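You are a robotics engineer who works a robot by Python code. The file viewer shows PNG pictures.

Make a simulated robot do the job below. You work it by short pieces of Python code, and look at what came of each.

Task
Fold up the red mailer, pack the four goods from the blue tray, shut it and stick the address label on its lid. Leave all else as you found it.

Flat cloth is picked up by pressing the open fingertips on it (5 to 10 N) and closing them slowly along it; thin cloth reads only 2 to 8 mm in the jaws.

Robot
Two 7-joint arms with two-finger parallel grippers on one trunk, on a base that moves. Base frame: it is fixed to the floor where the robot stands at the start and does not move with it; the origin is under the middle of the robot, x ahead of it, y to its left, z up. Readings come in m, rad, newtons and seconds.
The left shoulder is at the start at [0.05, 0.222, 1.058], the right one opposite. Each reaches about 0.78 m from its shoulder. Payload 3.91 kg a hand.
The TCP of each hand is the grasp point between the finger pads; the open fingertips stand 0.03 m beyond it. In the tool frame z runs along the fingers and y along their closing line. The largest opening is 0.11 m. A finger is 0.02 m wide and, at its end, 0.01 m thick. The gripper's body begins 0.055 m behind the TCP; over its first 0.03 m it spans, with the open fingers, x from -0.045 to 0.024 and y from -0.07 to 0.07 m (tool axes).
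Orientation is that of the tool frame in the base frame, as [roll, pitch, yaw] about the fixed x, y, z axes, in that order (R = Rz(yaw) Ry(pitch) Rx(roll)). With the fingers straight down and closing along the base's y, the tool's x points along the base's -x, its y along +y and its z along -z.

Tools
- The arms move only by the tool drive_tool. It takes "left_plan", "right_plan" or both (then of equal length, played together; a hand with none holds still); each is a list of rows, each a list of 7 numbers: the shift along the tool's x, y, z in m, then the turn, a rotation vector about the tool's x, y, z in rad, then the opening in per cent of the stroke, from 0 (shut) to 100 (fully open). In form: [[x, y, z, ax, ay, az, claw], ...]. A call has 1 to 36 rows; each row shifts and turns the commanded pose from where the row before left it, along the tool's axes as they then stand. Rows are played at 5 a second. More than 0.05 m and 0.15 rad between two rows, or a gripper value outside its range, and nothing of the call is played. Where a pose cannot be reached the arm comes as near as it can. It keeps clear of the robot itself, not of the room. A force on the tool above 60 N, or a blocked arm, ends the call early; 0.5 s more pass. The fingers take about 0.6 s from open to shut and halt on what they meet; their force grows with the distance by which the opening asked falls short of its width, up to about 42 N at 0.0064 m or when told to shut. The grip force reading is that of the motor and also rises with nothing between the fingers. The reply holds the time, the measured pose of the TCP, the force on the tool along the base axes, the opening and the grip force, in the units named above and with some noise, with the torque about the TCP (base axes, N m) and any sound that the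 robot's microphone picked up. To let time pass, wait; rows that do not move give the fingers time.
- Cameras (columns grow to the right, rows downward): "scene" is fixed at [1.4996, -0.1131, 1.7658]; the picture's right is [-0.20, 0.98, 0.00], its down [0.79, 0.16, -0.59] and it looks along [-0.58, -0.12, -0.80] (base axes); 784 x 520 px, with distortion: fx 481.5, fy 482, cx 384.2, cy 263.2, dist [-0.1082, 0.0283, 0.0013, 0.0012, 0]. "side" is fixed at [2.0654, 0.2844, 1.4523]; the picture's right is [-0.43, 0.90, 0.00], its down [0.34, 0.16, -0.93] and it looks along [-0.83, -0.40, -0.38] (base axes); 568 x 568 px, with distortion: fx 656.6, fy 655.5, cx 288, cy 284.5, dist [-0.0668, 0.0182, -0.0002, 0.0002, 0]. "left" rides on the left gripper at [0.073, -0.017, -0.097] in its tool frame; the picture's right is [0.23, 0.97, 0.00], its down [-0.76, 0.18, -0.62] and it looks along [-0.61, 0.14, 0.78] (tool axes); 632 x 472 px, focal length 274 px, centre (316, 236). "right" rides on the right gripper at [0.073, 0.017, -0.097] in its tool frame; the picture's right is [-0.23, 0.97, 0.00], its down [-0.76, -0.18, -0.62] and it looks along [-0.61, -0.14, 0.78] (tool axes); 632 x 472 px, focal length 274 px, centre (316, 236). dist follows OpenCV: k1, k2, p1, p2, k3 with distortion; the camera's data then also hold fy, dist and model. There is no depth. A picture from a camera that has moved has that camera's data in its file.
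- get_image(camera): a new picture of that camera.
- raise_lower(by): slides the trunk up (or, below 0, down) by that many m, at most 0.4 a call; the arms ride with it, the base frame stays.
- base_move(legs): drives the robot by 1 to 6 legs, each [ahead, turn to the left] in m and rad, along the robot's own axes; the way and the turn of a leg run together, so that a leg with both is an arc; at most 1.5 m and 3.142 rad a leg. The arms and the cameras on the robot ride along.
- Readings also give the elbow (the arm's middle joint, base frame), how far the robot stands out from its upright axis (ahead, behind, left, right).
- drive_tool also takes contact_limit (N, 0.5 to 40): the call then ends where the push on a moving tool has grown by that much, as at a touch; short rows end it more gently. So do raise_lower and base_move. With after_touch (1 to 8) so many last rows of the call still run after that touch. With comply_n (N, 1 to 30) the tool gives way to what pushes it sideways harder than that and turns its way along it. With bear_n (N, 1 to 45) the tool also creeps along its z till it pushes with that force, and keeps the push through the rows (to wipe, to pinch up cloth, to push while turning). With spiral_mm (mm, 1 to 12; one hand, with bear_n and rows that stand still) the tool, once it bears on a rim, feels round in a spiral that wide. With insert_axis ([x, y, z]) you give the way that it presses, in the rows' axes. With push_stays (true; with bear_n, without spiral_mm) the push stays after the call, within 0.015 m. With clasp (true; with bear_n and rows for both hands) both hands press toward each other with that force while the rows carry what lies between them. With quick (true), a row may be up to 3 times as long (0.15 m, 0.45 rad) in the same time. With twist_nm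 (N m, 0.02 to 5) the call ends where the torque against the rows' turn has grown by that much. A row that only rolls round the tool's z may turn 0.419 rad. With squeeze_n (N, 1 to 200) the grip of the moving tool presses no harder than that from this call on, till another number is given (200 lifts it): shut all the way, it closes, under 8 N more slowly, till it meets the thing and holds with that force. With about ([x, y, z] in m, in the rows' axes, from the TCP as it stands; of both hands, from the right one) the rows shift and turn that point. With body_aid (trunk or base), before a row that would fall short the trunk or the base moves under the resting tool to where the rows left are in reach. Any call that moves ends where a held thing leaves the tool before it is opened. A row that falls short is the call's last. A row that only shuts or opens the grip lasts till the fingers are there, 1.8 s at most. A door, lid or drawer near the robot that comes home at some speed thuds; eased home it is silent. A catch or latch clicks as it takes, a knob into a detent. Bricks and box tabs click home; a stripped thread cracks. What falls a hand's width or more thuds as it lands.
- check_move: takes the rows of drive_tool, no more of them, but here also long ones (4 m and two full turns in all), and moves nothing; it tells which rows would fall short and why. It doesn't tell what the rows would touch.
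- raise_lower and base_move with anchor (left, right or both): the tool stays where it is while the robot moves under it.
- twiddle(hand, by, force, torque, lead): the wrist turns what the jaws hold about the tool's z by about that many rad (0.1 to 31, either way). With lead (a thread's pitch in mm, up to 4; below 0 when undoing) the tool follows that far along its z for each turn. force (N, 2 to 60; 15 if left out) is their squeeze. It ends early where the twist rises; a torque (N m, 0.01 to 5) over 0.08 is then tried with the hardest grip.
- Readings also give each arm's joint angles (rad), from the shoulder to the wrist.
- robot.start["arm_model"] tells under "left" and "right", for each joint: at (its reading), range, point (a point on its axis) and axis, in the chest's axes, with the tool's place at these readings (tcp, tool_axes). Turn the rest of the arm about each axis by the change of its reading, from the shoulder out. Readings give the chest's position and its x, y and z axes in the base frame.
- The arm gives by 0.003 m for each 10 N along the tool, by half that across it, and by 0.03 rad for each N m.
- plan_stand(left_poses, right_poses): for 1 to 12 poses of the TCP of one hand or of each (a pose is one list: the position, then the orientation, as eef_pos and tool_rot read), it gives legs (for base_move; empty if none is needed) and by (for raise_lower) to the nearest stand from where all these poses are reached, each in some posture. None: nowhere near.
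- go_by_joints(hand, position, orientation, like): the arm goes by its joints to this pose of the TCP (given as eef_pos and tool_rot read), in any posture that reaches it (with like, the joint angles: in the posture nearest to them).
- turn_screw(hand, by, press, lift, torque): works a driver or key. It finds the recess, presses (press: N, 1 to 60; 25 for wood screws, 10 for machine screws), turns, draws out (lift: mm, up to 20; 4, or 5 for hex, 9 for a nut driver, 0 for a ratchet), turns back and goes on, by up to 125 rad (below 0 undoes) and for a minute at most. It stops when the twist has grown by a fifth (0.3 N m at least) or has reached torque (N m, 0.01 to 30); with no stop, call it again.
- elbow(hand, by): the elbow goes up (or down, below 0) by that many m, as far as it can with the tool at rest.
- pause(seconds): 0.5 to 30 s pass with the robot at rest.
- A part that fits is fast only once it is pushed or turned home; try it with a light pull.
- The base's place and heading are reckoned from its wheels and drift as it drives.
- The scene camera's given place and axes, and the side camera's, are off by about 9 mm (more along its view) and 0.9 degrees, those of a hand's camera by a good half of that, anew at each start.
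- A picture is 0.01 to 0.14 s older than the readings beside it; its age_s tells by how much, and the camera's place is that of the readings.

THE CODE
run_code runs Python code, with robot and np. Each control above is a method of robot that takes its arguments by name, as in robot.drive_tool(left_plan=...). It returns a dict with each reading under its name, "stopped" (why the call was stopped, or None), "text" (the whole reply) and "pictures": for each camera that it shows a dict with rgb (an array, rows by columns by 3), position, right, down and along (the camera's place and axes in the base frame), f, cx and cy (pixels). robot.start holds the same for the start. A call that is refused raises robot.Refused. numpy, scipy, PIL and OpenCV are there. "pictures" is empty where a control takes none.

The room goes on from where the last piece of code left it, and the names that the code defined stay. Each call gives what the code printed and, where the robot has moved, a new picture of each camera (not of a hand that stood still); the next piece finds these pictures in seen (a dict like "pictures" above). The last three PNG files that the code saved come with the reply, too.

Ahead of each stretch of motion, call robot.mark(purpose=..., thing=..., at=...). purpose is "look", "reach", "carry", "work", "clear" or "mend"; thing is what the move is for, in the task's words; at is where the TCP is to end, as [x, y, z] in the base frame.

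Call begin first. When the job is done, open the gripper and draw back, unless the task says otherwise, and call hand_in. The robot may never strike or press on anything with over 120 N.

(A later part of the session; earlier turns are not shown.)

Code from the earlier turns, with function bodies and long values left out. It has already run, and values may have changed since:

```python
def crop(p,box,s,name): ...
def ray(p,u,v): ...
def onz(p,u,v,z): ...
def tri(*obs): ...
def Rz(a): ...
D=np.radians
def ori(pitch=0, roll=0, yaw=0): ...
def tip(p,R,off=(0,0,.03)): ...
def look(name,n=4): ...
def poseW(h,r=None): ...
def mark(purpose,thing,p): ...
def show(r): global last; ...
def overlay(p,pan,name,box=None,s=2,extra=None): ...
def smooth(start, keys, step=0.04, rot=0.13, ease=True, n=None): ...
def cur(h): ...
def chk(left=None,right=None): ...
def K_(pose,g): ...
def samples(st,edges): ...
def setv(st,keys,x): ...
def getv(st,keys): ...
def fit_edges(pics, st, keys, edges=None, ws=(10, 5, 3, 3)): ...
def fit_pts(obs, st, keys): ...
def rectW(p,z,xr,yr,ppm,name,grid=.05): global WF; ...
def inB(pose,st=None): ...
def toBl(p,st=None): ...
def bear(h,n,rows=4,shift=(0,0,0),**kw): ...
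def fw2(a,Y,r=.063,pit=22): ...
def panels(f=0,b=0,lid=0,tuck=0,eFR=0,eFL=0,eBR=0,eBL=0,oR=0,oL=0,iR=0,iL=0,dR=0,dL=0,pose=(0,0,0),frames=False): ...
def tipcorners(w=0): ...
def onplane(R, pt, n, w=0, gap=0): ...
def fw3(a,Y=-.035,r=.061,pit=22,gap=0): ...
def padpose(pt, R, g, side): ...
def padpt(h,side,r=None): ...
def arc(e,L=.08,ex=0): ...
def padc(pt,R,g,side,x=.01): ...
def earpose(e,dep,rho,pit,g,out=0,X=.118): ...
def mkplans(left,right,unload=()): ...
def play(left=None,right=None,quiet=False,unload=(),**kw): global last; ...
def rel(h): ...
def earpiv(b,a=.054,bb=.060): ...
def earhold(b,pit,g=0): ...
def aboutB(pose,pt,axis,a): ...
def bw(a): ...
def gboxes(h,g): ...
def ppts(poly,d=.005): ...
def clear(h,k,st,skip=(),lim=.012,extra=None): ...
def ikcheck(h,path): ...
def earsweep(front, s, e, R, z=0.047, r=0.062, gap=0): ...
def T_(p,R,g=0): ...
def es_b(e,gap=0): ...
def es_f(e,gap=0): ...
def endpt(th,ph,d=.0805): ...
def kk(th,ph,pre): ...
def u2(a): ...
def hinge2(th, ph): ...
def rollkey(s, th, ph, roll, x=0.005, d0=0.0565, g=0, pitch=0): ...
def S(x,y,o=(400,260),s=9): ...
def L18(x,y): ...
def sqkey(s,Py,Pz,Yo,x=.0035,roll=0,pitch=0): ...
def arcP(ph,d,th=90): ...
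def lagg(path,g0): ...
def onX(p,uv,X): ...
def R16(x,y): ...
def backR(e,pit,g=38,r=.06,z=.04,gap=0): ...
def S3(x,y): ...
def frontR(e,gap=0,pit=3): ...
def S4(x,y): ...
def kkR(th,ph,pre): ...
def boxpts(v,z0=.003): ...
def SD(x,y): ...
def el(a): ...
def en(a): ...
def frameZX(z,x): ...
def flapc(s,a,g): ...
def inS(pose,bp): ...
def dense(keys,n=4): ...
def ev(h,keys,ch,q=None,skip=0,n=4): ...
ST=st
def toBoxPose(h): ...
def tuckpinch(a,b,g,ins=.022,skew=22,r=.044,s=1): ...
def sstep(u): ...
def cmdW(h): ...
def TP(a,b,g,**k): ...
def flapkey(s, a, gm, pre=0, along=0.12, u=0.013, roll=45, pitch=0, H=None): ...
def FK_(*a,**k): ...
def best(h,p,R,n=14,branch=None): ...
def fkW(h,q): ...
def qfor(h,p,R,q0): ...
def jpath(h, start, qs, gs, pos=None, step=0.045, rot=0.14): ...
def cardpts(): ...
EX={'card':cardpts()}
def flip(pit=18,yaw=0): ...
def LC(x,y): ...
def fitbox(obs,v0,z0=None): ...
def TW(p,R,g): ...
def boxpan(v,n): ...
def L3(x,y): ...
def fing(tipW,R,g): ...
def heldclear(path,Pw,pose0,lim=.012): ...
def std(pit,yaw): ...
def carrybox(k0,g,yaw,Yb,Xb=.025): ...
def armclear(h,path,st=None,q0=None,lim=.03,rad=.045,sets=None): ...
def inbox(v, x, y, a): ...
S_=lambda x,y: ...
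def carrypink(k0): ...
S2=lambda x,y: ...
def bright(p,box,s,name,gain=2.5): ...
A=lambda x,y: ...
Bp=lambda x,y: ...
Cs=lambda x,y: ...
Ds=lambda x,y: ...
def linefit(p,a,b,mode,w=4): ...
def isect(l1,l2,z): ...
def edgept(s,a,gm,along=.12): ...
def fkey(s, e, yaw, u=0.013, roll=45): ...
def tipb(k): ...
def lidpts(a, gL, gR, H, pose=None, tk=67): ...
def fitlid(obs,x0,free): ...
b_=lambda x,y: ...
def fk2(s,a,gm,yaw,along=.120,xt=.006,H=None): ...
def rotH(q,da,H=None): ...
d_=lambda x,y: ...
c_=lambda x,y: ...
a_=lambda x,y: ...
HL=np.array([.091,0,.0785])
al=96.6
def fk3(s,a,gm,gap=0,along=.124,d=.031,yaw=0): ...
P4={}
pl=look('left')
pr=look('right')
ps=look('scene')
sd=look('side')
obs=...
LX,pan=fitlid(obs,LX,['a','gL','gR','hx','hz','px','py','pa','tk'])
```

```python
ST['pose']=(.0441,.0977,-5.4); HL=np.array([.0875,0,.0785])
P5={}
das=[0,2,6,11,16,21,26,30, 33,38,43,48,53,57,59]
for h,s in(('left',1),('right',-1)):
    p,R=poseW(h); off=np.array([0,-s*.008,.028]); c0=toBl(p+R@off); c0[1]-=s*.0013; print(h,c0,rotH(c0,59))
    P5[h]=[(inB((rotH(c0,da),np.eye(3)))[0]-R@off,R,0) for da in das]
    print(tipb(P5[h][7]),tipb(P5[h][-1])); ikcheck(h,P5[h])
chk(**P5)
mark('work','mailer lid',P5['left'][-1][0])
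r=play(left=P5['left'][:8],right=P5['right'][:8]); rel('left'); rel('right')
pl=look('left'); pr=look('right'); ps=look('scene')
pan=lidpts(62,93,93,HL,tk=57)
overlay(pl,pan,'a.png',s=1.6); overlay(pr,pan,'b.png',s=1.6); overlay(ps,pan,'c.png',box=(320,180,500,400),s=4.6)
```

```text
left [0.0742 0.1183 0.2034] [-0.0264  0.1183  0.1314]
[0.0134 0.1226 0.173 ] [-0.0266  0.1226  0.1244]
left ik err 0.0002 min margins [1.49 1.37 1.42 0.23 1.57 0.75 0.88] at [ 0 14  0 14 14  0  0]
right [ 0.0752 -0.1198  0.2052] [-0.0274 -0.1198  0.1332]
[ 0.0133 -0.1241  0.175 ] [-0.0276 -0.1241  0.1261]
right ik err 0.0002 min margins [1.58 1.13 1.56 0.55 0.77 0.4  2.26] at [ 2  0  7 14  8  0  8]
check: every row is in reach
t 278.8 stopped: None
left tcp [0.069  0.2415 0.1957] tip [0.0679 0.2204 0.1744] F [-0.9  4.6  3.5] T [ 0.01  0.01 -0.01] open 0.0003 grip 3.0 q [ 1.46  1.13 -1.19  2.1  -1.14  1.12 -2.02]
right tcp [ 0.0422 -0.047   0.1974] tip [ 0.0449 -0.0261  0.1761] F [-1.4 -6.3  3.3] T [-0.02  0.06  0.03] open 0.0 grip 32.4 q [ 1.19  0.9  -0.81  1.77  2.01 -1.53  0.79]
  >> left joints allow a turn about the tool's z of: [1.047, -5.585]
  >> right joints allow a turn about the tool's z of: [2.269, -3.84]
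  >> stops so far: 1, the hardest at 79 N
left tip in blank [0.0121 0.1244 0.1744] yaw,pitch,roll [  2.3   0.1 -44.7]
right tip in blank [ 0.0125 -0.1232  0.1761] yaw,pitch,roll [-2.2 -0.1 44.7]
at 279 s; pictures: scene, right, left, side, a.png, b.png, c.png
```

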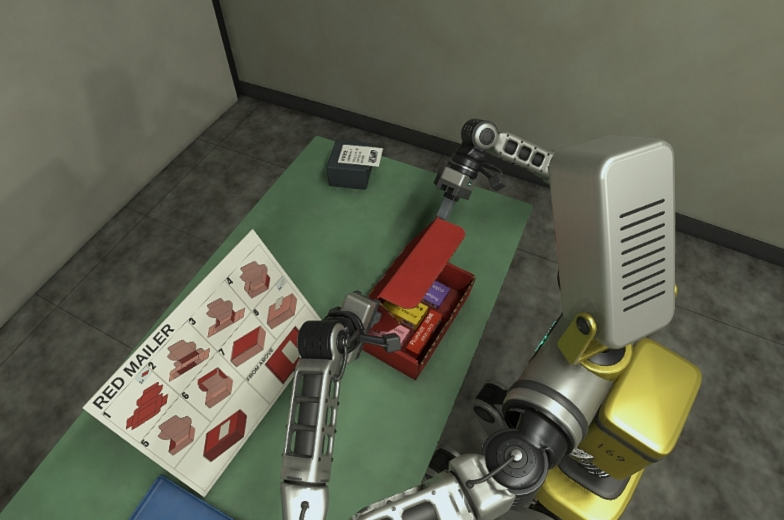

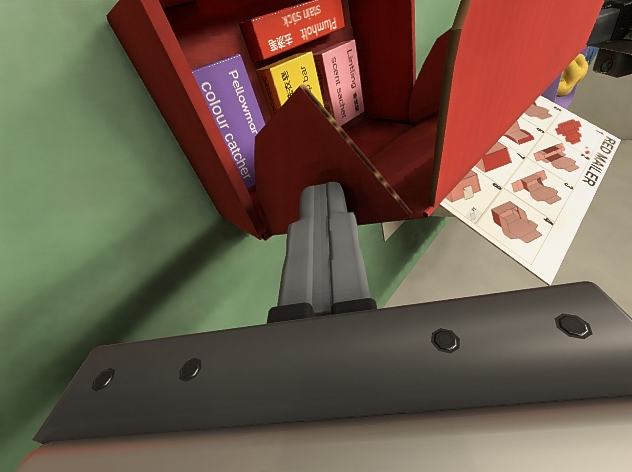

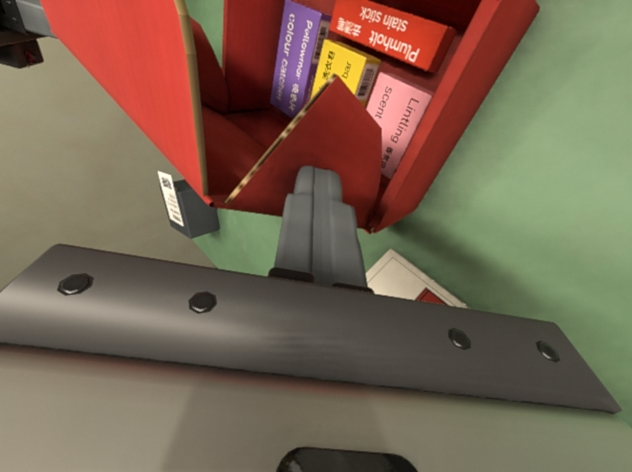

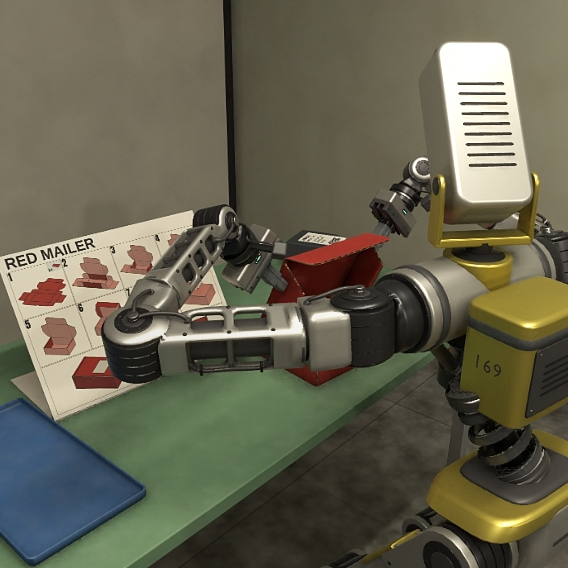

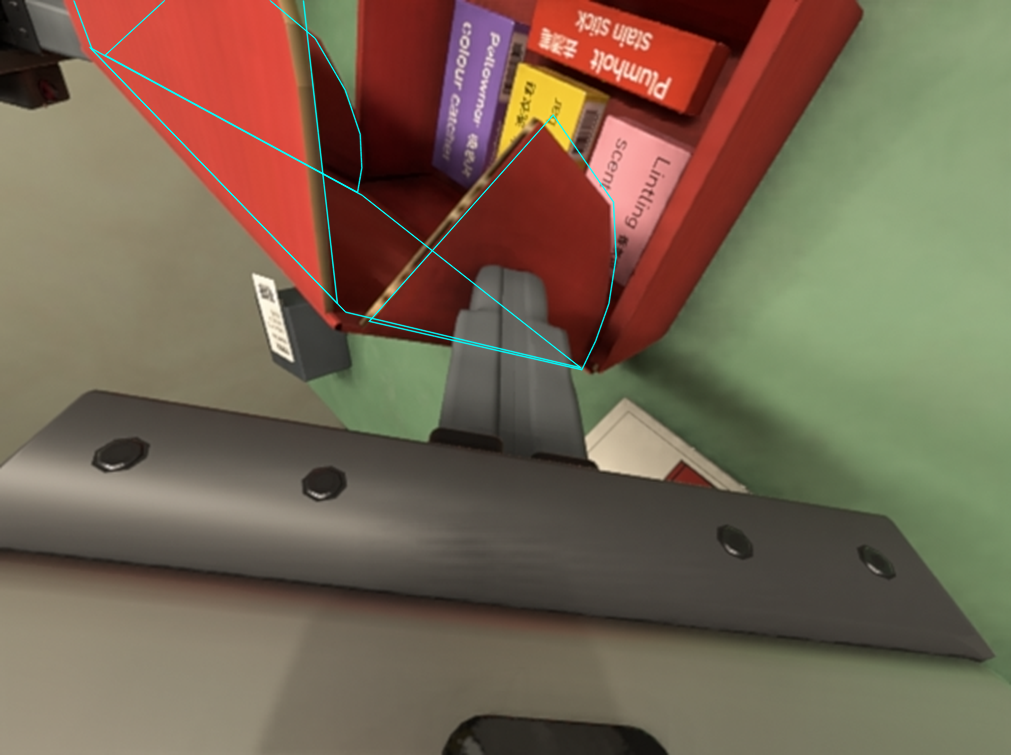

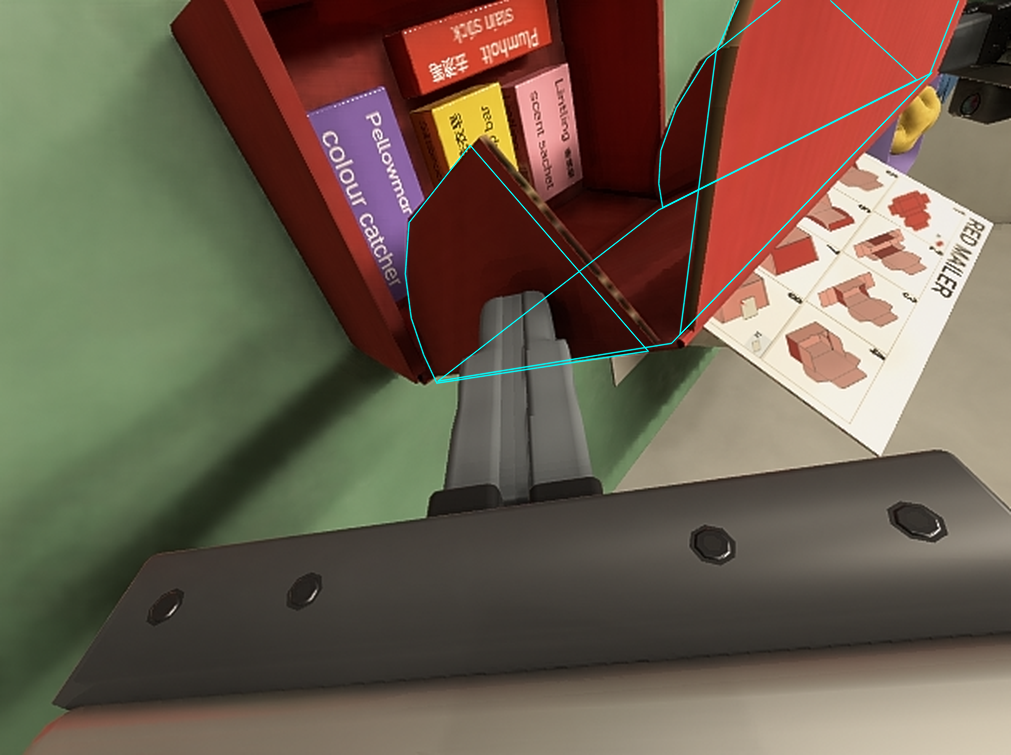

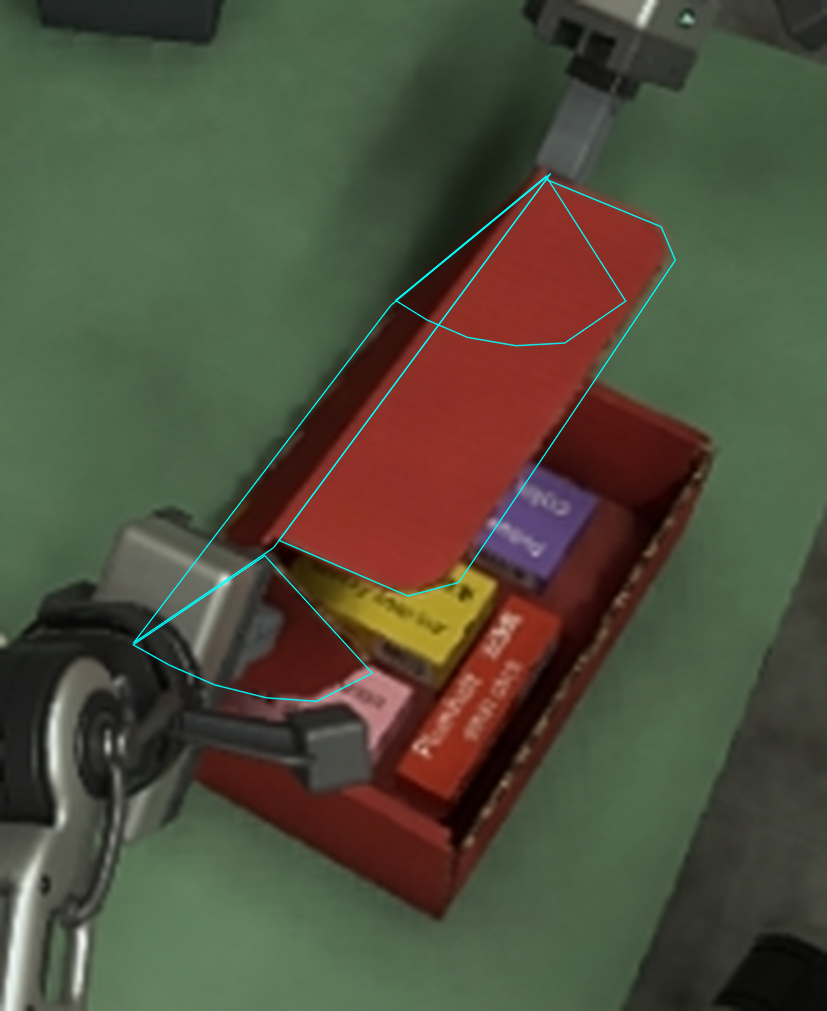

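```python
P6={}
for h,s in(('left',1),('right',-1)):
    p,R=poseW(h); off=np.array([0,-s*.008,.028]); c0=toBl(p+R@off); c0[1]-=s*.0004
    rad=(c0-HL)*[1,0,1]; c0=c0+.0008*rad/np.linalg.norm(rad)
    P6[h]=[(inB((rotH(c0,da),np.eye(3)))[0]-R@off,R,0) for da in [2,6,11,16,21,25.5,28.5,30,30]]
    print(tipb(P6[h][-1]))
r=play(**P6); rel('left'); rel('right')
pl=look('left'); pr=look('right'); ps=look('scene'); sd=look('side')
pan=lidpts(33,93,93,HL,tk=57); pan.update({k:v for k,v in panels(**ST).items() if k in('oL','oR','front')})
overlay(pl,pan,'a.png',s=1.6); overlay(pr,pan,'b.png',s=1.6); overlay(ps,pan,'c.png',box=(330,190,510,400),s=4.6)
```

```text
[-0.03    0.124   0.1234]
[-0.0305 -0.1228  0.125 ]
t 280.6 stopped: None
left tcp [0.0268 0.2441 0.1439] tip [0.0257 0.2231 0.1226] F [-0.4  4.   2. ] T [ 0.01 -0.03  0.01] open 0.0003 grip 2.4 q [ 1.34  1.23 -1.24  2.3  -1.26  0.98 -1.98]
right tcp [ 0.0012 -0.0423  0.1461] tip [ 0.0039 -0.0214  0.1248] F [-0.4 -4.6  2.2] T [-0.02 -0.06 -0.02] open 0.0 grip 32.3 q [ 1.    1.04 -0.79  1.98  1.99 -1.39  0.76]
  >> left joints allow a turn about the tool's z of: [1.047, -5.061]
  >> right joints allow a turn about the tool's z of: [2.269, -3.84]
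  >> stops so far: 1, the hardest at 79 N
left tip in blank [-0.0301  0.1231  0.1226] yaw,pitch,roll [  2.3   0.1 -44.7]
right tip in blank [-0.0288 -0.1223  0.1248] yaw,pitch,roll [-2.1 -0.2 44.7]
at 281 s; pictures: scene, right, left, side, a.png, b.png, c.png
```

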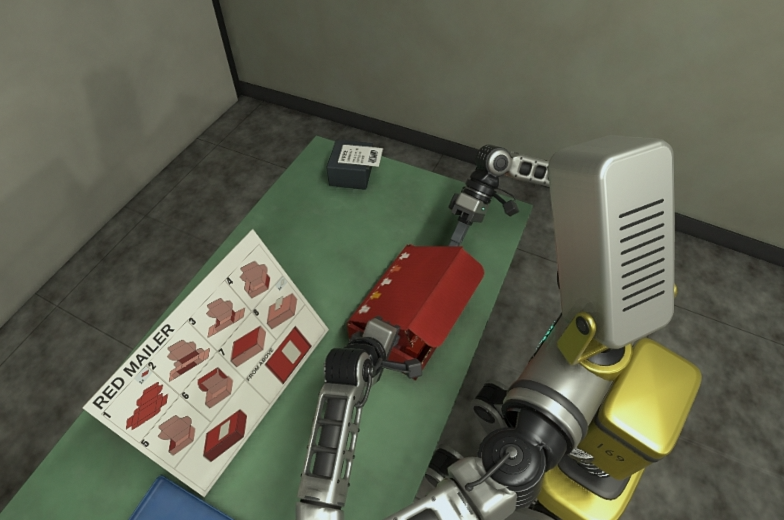

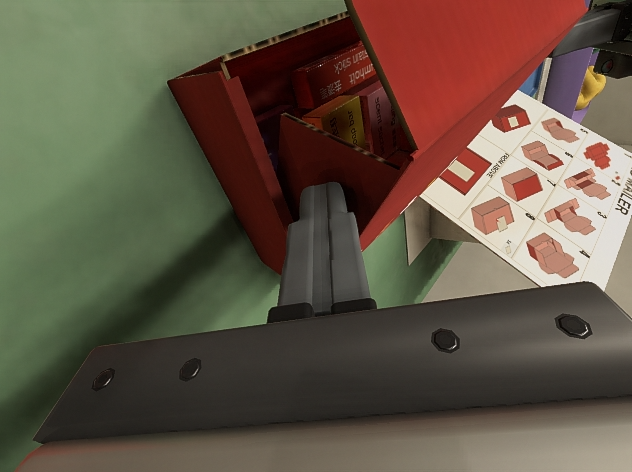

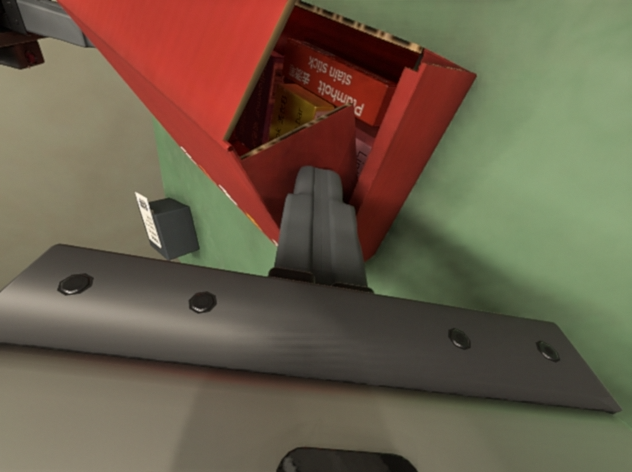

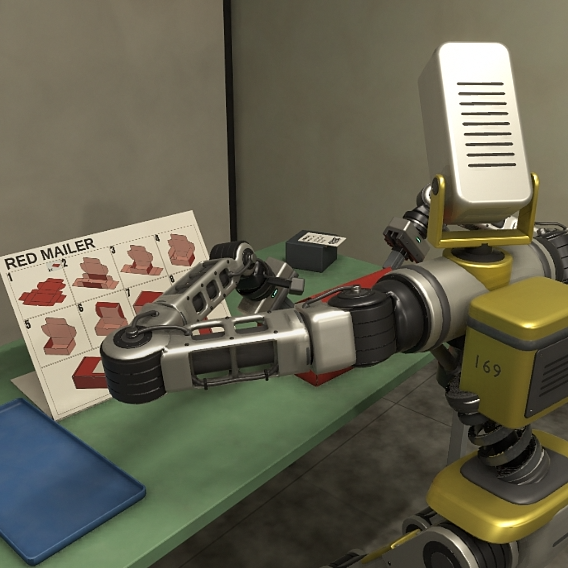

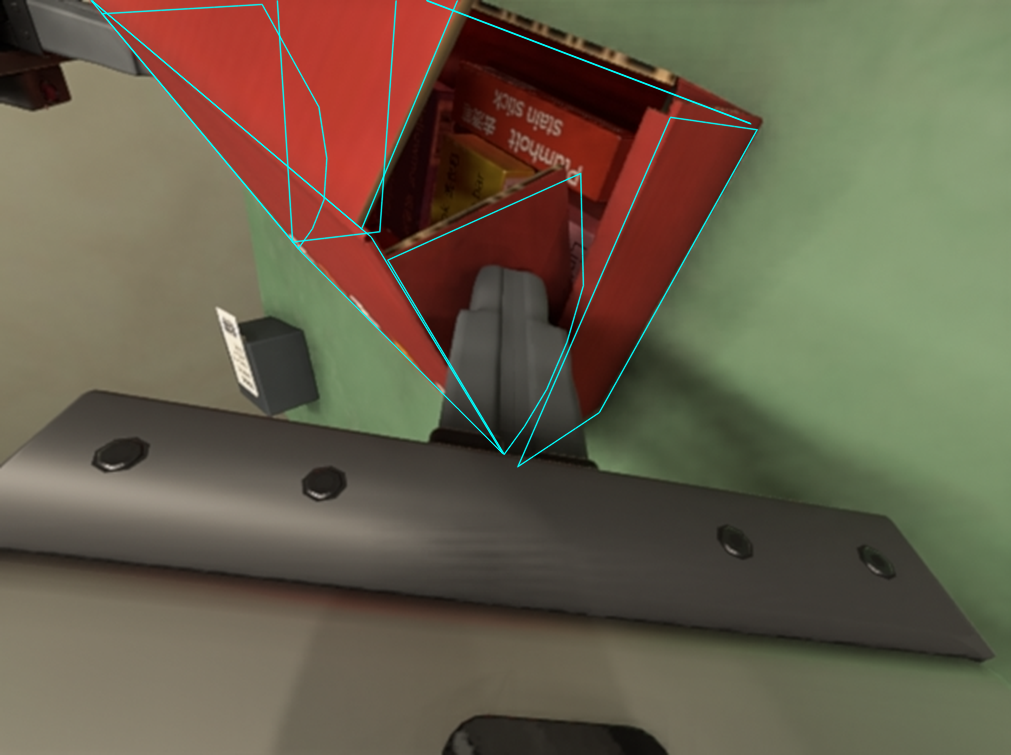

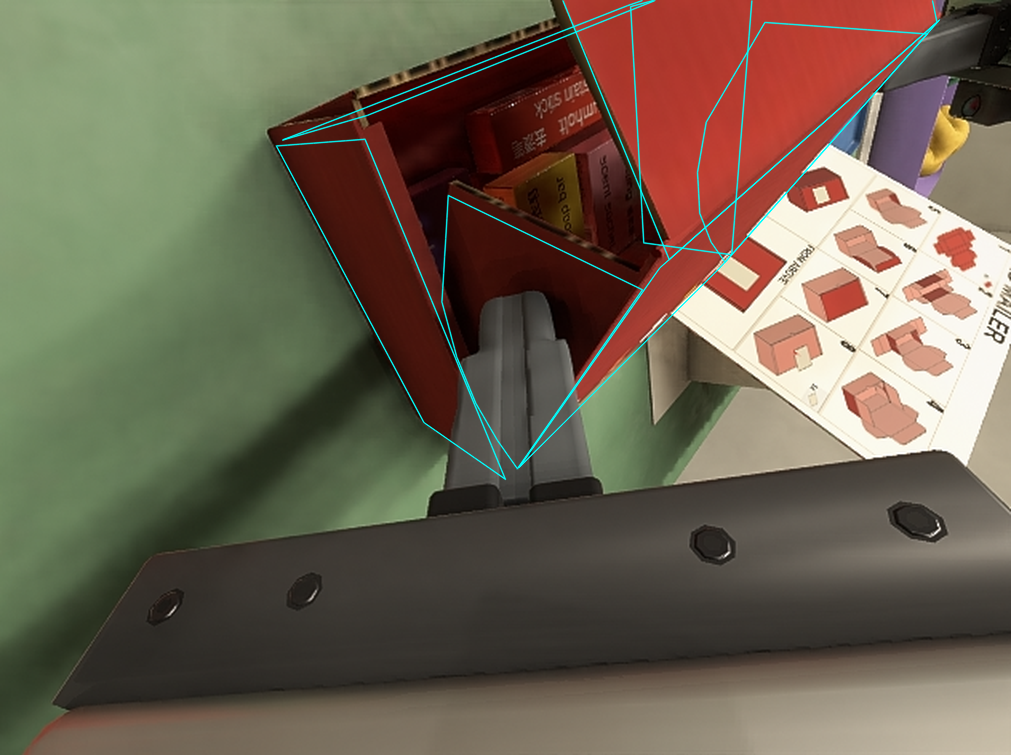

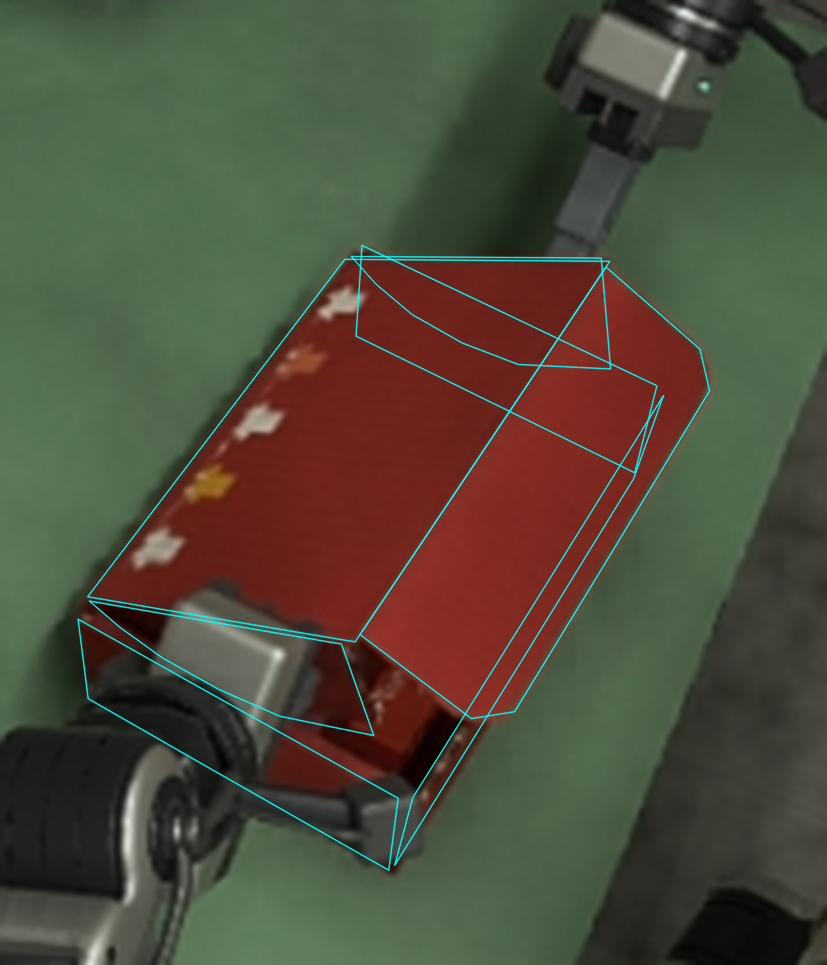

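```python
r=robot.pause(seconds=1); show(r)
pl=look('left',6); pr=look('right',6); ps=look('scene',6)
crop(pl,(180,0,500,270),3.2,'a.png'); crop(pr,(150,0,470,270),3.2,'b.png'); crop(ps,(335,230,495,390),6.2,'c.png')
```

```text
t 281.6 stopped: None
left tcp [0.0268 0.2441 0.1437] tip [0.0257 0.2231 0.1224] F [-0.1  5.1  1.2] T [-0.01 -0.05 -0.01] open 0.0003 grip 3.1 q [ 1.34  1.23 -1.24  2.3  -1.26  0.98 -1.98]
right tcp [ 0.0011 -0.0424  0.1459] tip [ 0.0038 -0.0215  0.1246] F [-0.4 -4.3  1.8] T [-0.01 -0.02 -0.01] open 0.0 grip 32.5 q [ 1.    1.04 -0.79  1.98  1.99 -1.39  0.76]
  >> stops so far: 1, the hardest at 79 N
at 282 s; pictures: scene, side, a.png, b.png, c.png
```

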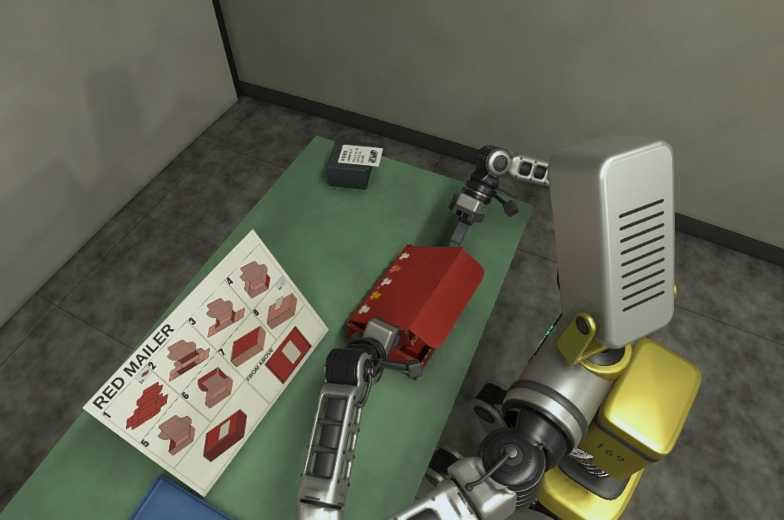

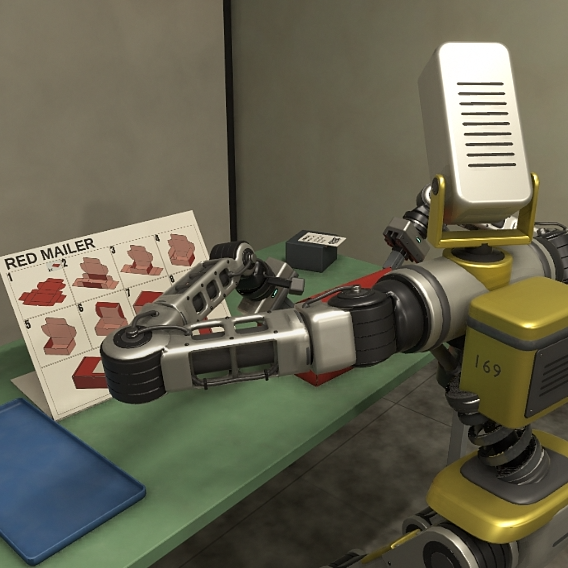

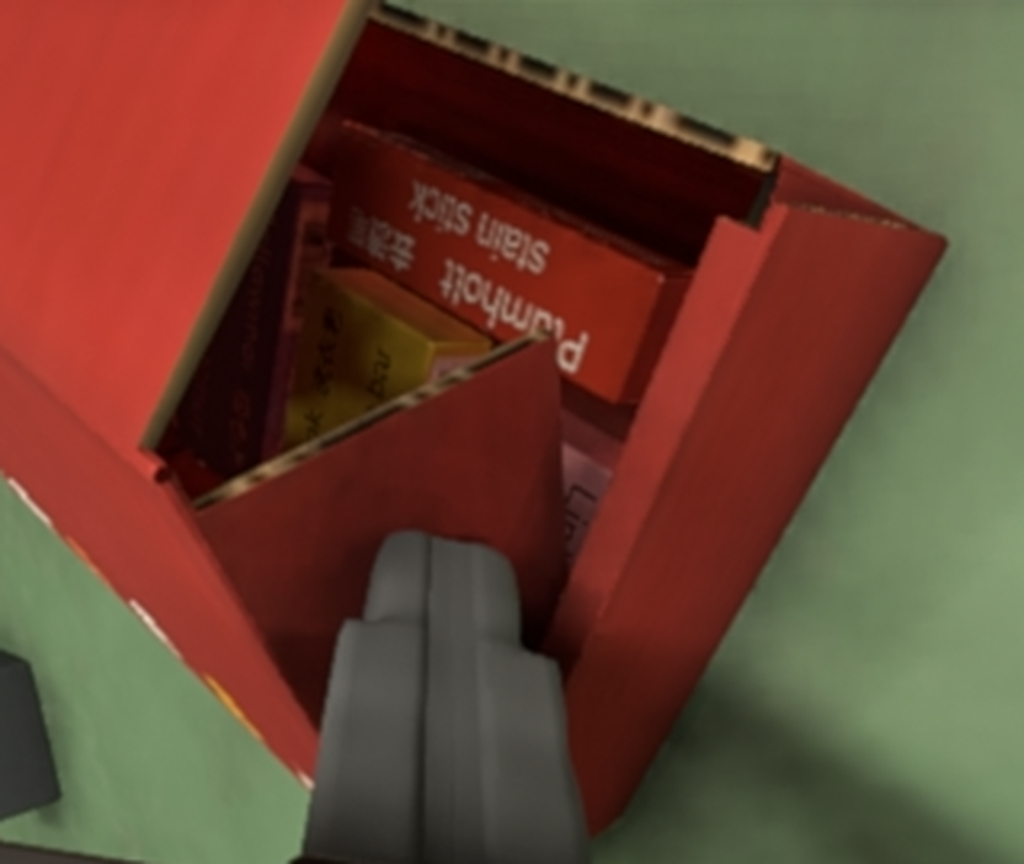

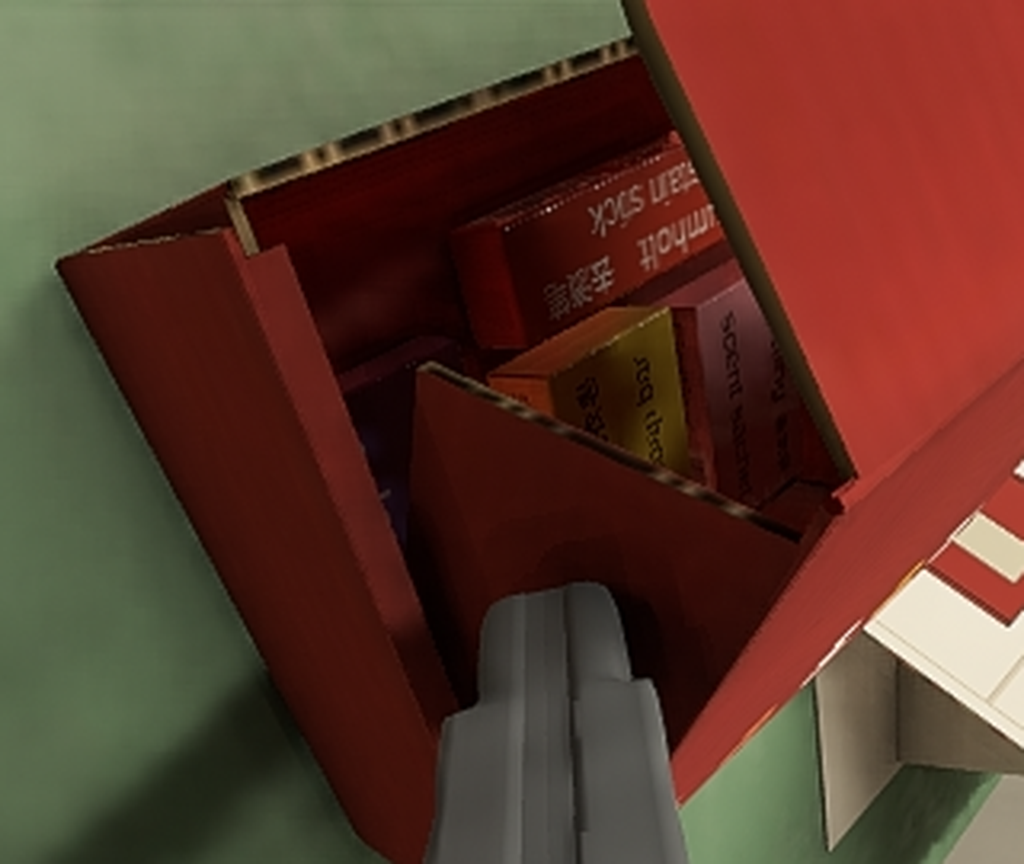

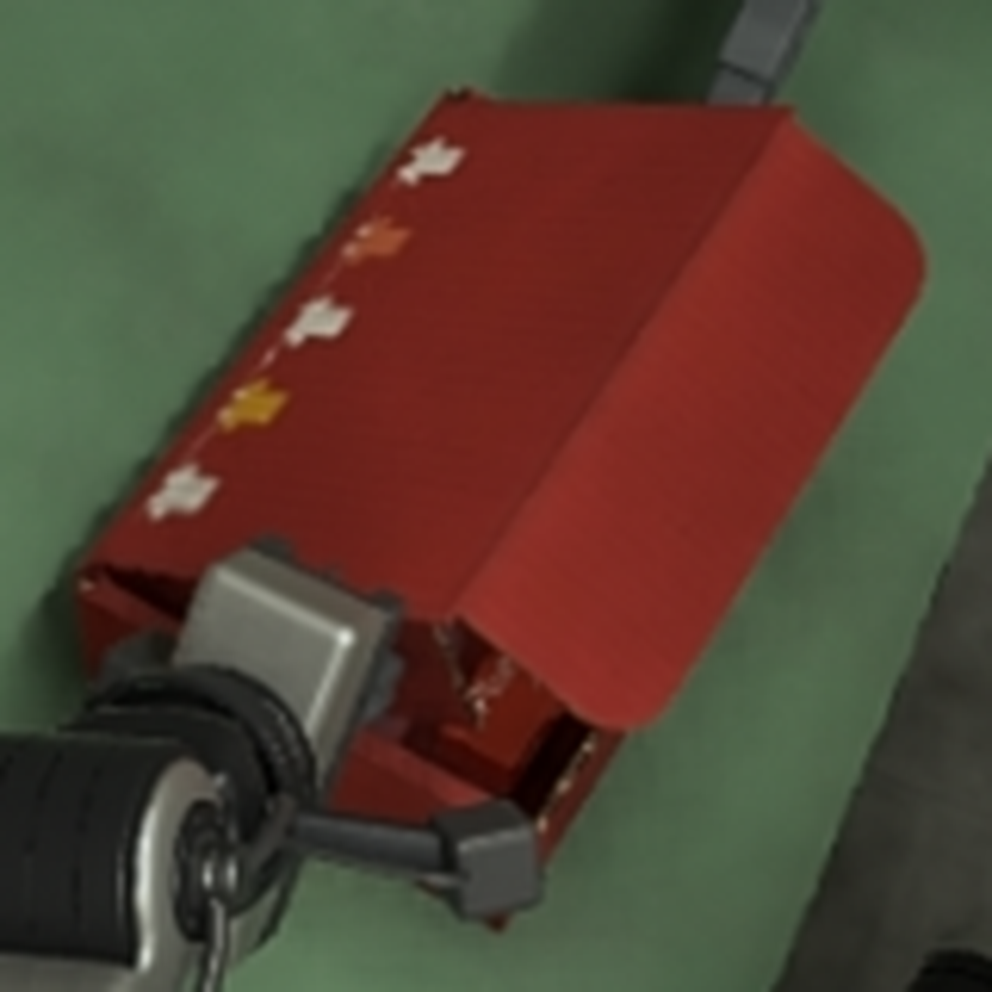

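```python
A=lambda x,y:(pl,*S(x,y,(180,0),3.2)); Bp=lambda x,y:(pr,*S(x,y,(150,0),3.2)); Ds=lambda x,y:(ps,*S(x,y,(335,230),6.2))
def oz(o,z): return np.round(toBl(onz(*o,z)),4)
print('L foot',oz(A(947,240),0),'R foot',oz(Bp(56,264),0),'scene foot',oz(Ds(499,932),0))
print('front top inner L',oz(A(762,168),.0795),oz(A(400,30),.0795),' R',oz(Bp(243,196),.0795),oz(Bp(620,58),.0795))
print('wall top L: inner',oz(A(720,217),.083),oz(A(570,575),.083),'outer',oz(A(775,207),.083),oz(A(600,615),.083))
print('wall top R: inner',oz(Bp(286,245),.083),oz(Bp(420,590),.083),'outer',oz(Bp(228,232),.083),oz(Bp(385,605),.083))
for n,o in {'lid corner L':[A(155,470),Ds(455,620)],'lid corner R':[Bp(838,500),Ds(791,107)],'tuck root L':[A(146,447),Ds(462,614)],'tuck root R':[Bp(853,478),Ds(792,115)],'flapL corner':[A(547,333),Ds(485,712)]}.items():
    P_,e=tri(*o); print(n,np.round(toBl(P_),4),e)
def onY(o,y):
    c,d=ray(*o); c=toBl(c); d=Rz(-D(ST['pose'][2]))@d; return np.round(c+d*(y-c[1])/d[1],4)
print('tuck side L',onY(A(365,0),.113),onY(A(150,445),.113),'R',onY(Bp(630,0),-.113),onY(Bp(852,476),-.113))
print('tuck tip (scene)',onY(Ds(665,700),.09),onY(Ds(918,300),-.09),'hinge',onY(Ds(452,93),-.125),onY(Ds(85,572),.125))
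```

```text
L foot [-0.0875  0.1283  0.    ] R foot [-0.0894 -0.1288  0.    ] scene foot [-0.0869  0.1295  0.    ]
front top inner L [-0.0912  0.1243  0.0795] [-0.0918  0.045   0.0795]  R [-0.0936 -0.1248  0.0795] [-0.0931 -0.0408  0.0795]
wall top L: inner [-0.0843  0.1228  0.083 ] [-0.0228  0.1217  0.083 ] outer [-0.0878  0.1303  0.083 ] [-0.0195  0.1309  0.083 ]
wall top R: inner [-0.0865 -0.123   0.083 ] [-0.0272 -0.1225  0.083 ] outer [-0.0906 -0.131   0.083 ] [-0.0286 -0.1305  0.083 ]
lid corner L [-0.0534  0.1178  0.1709] [0.0009, 0.0009]
lid corner R [-0.0529 -0.1162  0.1677] [0.0014, 0.0014]
tuck root L [-0.054   0.1142  0.1698] [0.0007, 0.0007]
tuck root R [-0.0544 -0.1134  0.1678] [0.0011, 0.0011]
flapL corner [-0.0574  0.0954  0.0775] [0.0001, 0.0001]
tuck side L [-0.0955  0.113   0.1475] [-0.0528  0.113   0.1684] R [-0.1012 -0.113   0.1452] [-0.0555 -0.113   0.1671]
tuck tip (scene) [-0.1152  0.09    0.136 ] [-0.1179 -0.09    0.1352] hinge [ 0.0835 -0.125   0.0783] [0.0818 0.125  0.0856]
at 282 s; pictures: none, as the robot has not moved
```

```python
ST.update(pose=(.0406,.098,-5.8),f=86,b=86.7,lid=180-33.2-86.7,tuck=61,dL=92,dR=92); HL=np.array([.0884,0,.079]); al=33.2
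p,R=poseW('left'); cc0=toBl(p+R@np.array([0,-.005,.025])); print(cc0)
def Lk(roll,dx,dy,z,yaw=1): return K_(inB(tip(np.array([cc0[0]+dx,cc0[1]+dy,z]),Rz(D(yaw))@ori(0,-roll,0),(0,-.005,.025))),0)
z0=cc0[2]
P7=[Lk(41,0,0,z0,2.5),Lk(33.5,0,0,z0-.001,2),Lk(26,-.001,0,z0-.005,1.5),Lk(21,-.003,0,z0-.014),Lk(20,-.006,.0008,z0-.025),Lk(20,-.008,.0025,z0-.035),Lk(20,-.009,.0035,.089),Lk(20,-.009,.0035,.087),Lk(20,-.009,.0035,.087)]
for k in P7: print(tipb(k),clear('left',k,ST,lim=.012,extra=EX,skip=('eFL','iL')))
ikcheck('left',P7); chk(left=P7)
pan={k:v for k,v in panels(**ST).items() if k in('oL','oR','front','lid','tuck')}
overlay(pl,pan,'a.png',s=1.6); overlay(pr,pan,'b.png',s=1.6)
```

```text
[-0.0274  0.1229  0.1295]
[-0.0275  0.1234  0.1224] [('lid', 'tip-', 12), ('lid', 'f-', 7), ('dL', 'tip+', 6), ('dL', 'tip-', 0), ('dL', 'f-', 5)]
[-0.0275  0.1243  0.1216] [('lid', 'tip-', 11), ('lid', 'f-', 5), ('dL', 'tip+', 6), ('dL', 'tip-', -1), ('dL', 'f-', 3)]
[-0.0285  0.1252  0.1178] [('lid', 'tip-', 12), ('lid', 'f-', 5), ('dL', 'tip+', 7), ('dL', 'tip-', 0), ('dL', 'f-', 1)]
[-0.0305  0.1258  0.109 ] [('lid', 'f-', 7), ('dL', 'tip+', 8), ('dL', 'tip-', -1), ('dL', 'f-', 0)]
[-0.0335  0.1267  0.0981] [('lid', 'f-', 11), ('dL', 'tip+', 9), ('dL', 'tip-', 0), ('dL', 'f-', 1)]
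[-0.0355  0.1284  0.0881] [('lid', 'body', 9), ('tuck', 'body', 11), ('oL', 'tip+', 6), ('oL', 'tip-', 7), ('dL', 'tip+', 11), ('dL', 'tip-', 2), ('dL', 'f-', 2)]
[-0.0365  0.1294  0.0826] [('lid', 'body', 5), ('tuck', 'body', 6), ('oL', 'tip+', 1), ('oL', 'tip-', 1), ('dL', 'tip-', 3), ('dL', 'f-', 4), ('dL', 'body', 8)]
[-0.0365  0.1294  0.0806] [('lid', 'body', 3), ('tuck', 'body', 4), ('oL', 'tip+', -1), ('oL', 'tip-', -1), ('dL', 'tip-', 3), ('dL', 'f-', 4), ('dL', 'body', 6)]
[-0.0365  0.1294  0.0806] [('lid', 'body', 3), ('tuck', 'body', 4), ('oL', 'tip+', -1), ('oL', 'tip-', -1), ('dL', 'tip-', 3), ('dL', 'f-', 4), ('dL', 'body', 6)]
left ik err 0.0001 min margins [1.43 1.34 1.16 0.23 1.39 0.61 1.08] at [3 4 8 0 7 3 0]
check: every row is in reach
at 282 s; pictures: scene, side, a.png, b.png
```

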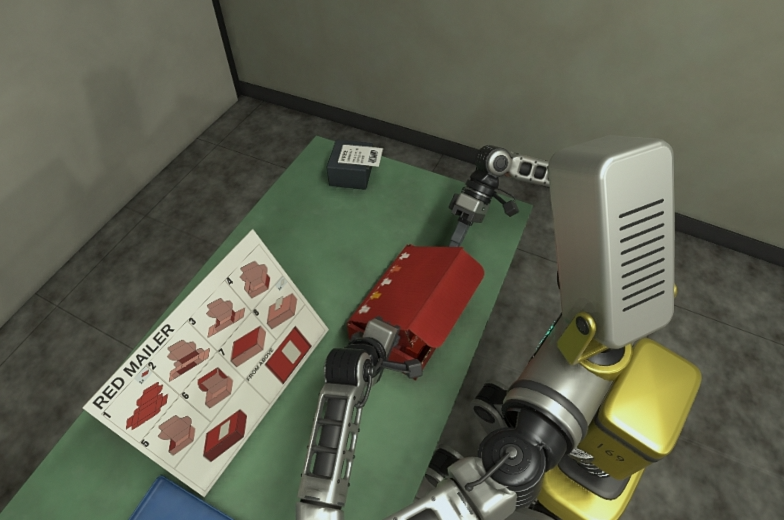

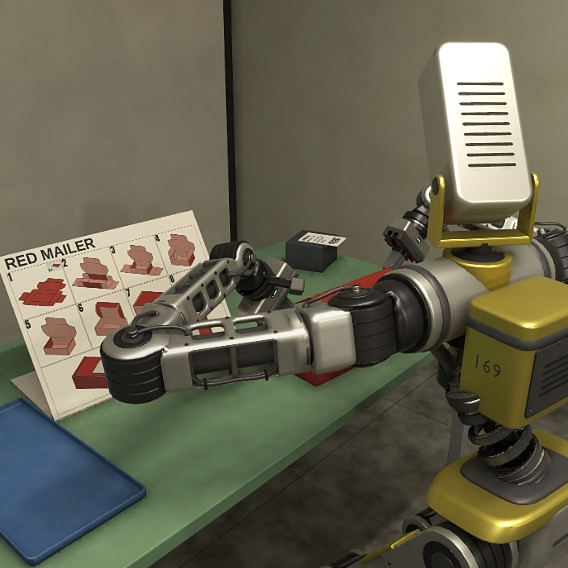

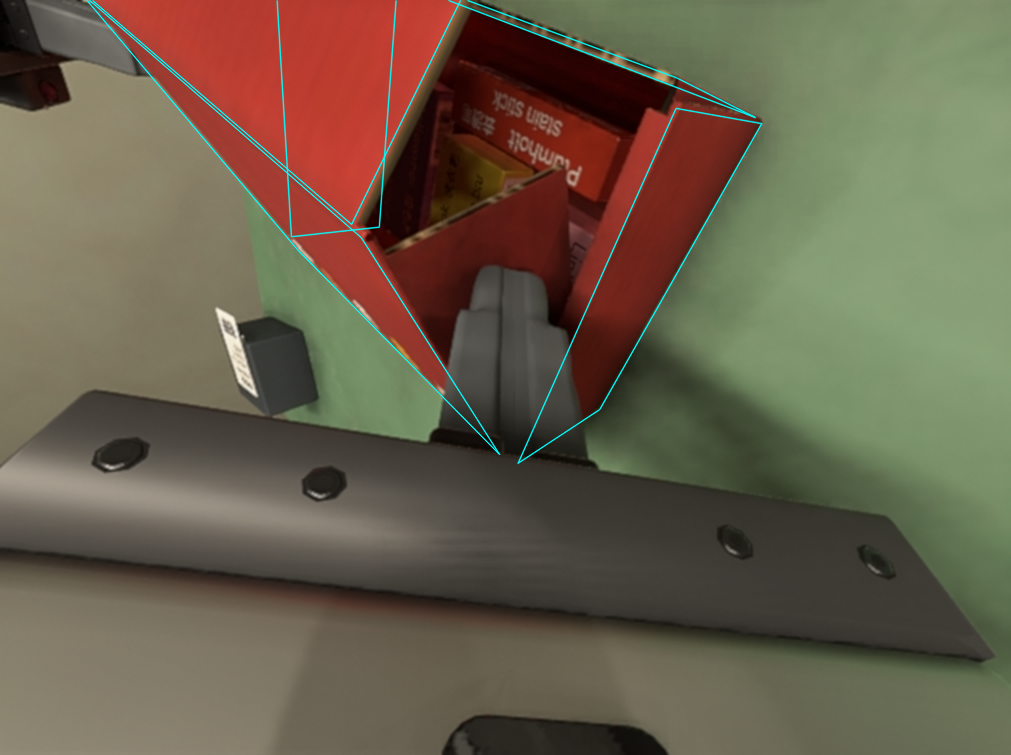

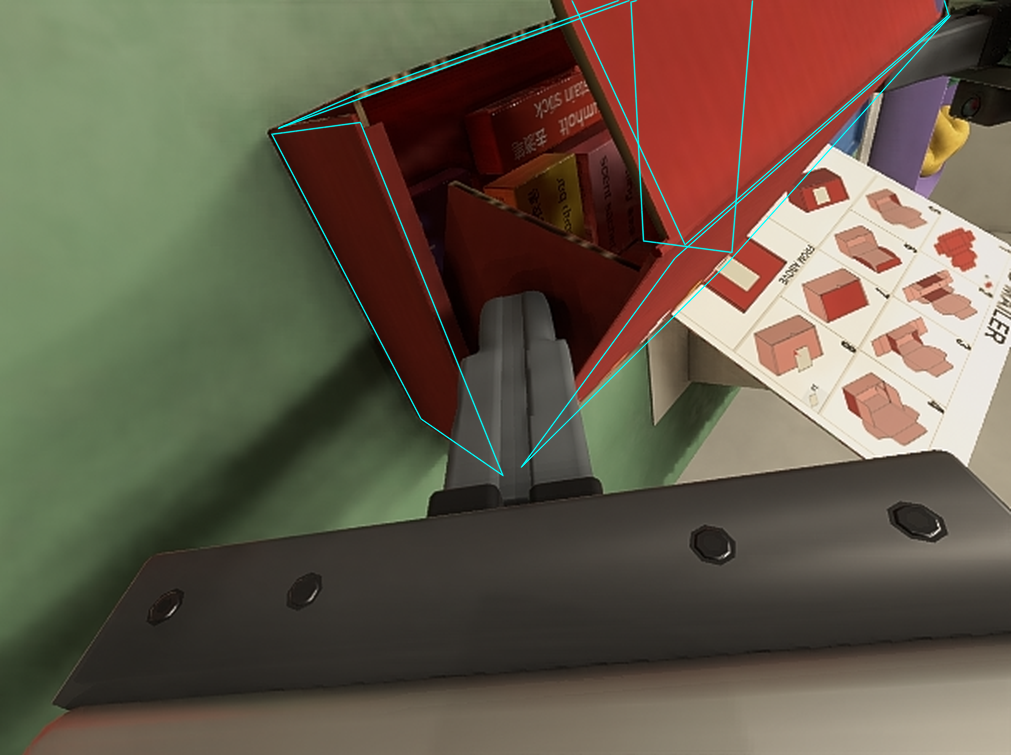

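```python
P7=P7[:4]+[Lk(20,-.006,.001,z0-.025),Lk(20,-.008,.003,z0-.035),Lk(20,-.009,.0045,.089),Lk(20,-.009,.0045,.087),Lk(20,-.009,.0045,.087),Lk(20,-.009,.0045,.087)]
mark('work','mailer lid and left wall, held by the left hand',P7[-1][0])
r=play(left=P7); rel('left'); rel('right')
pl=look('left'); pr=look('right'); ps=look('scene')
pan={k:v for k,v in panels(**ST).items() if k in('oL','oR','front','lid','tuck')}
overlay(pl,pan,'a.png',s=1.6); overlay(pr,pan,'b.png',s=1.6)
```

```text
t 283.7 stopped: None
left tcp [0.0199 0.2407 0.1112] tip [0.0191 0.2305 0.0831] F [ 0.9 -0.1  5.3] T [-0.03  0.01  0.02] open 0.0003 grip 2.9 q [ 1.48  0.96 -1.35  2.26 -1.48  1.37 -1.7 ]
right tcp [ 0.001  -0.0416  0.146 ] tip [ 0.0036 -0.0207  0.1247] F [ 0.  -2.4  0.3] T [0.01 0.02 0.03] open 0.0 grip 32.8 q [ 1.    1.04 -0.79  1.98  1.99 -1.39  0.76]
  >> left joints allow a turn about the tool's z of: [1.222, -4.712]
  >> stops so far: 1, the hardest at 79 N
left tip in blank [-0.0348  0.1296  0.0831] yaw,pitch,roll [  0.9   0.1 -20.1]
right tip in blank [-0.0248 -0.1219  0.1247] yaw,pitch,roll [-1.6 -0.3 44.6]
at 284 s; pictures: scene, left, side, a.png, b.png
```

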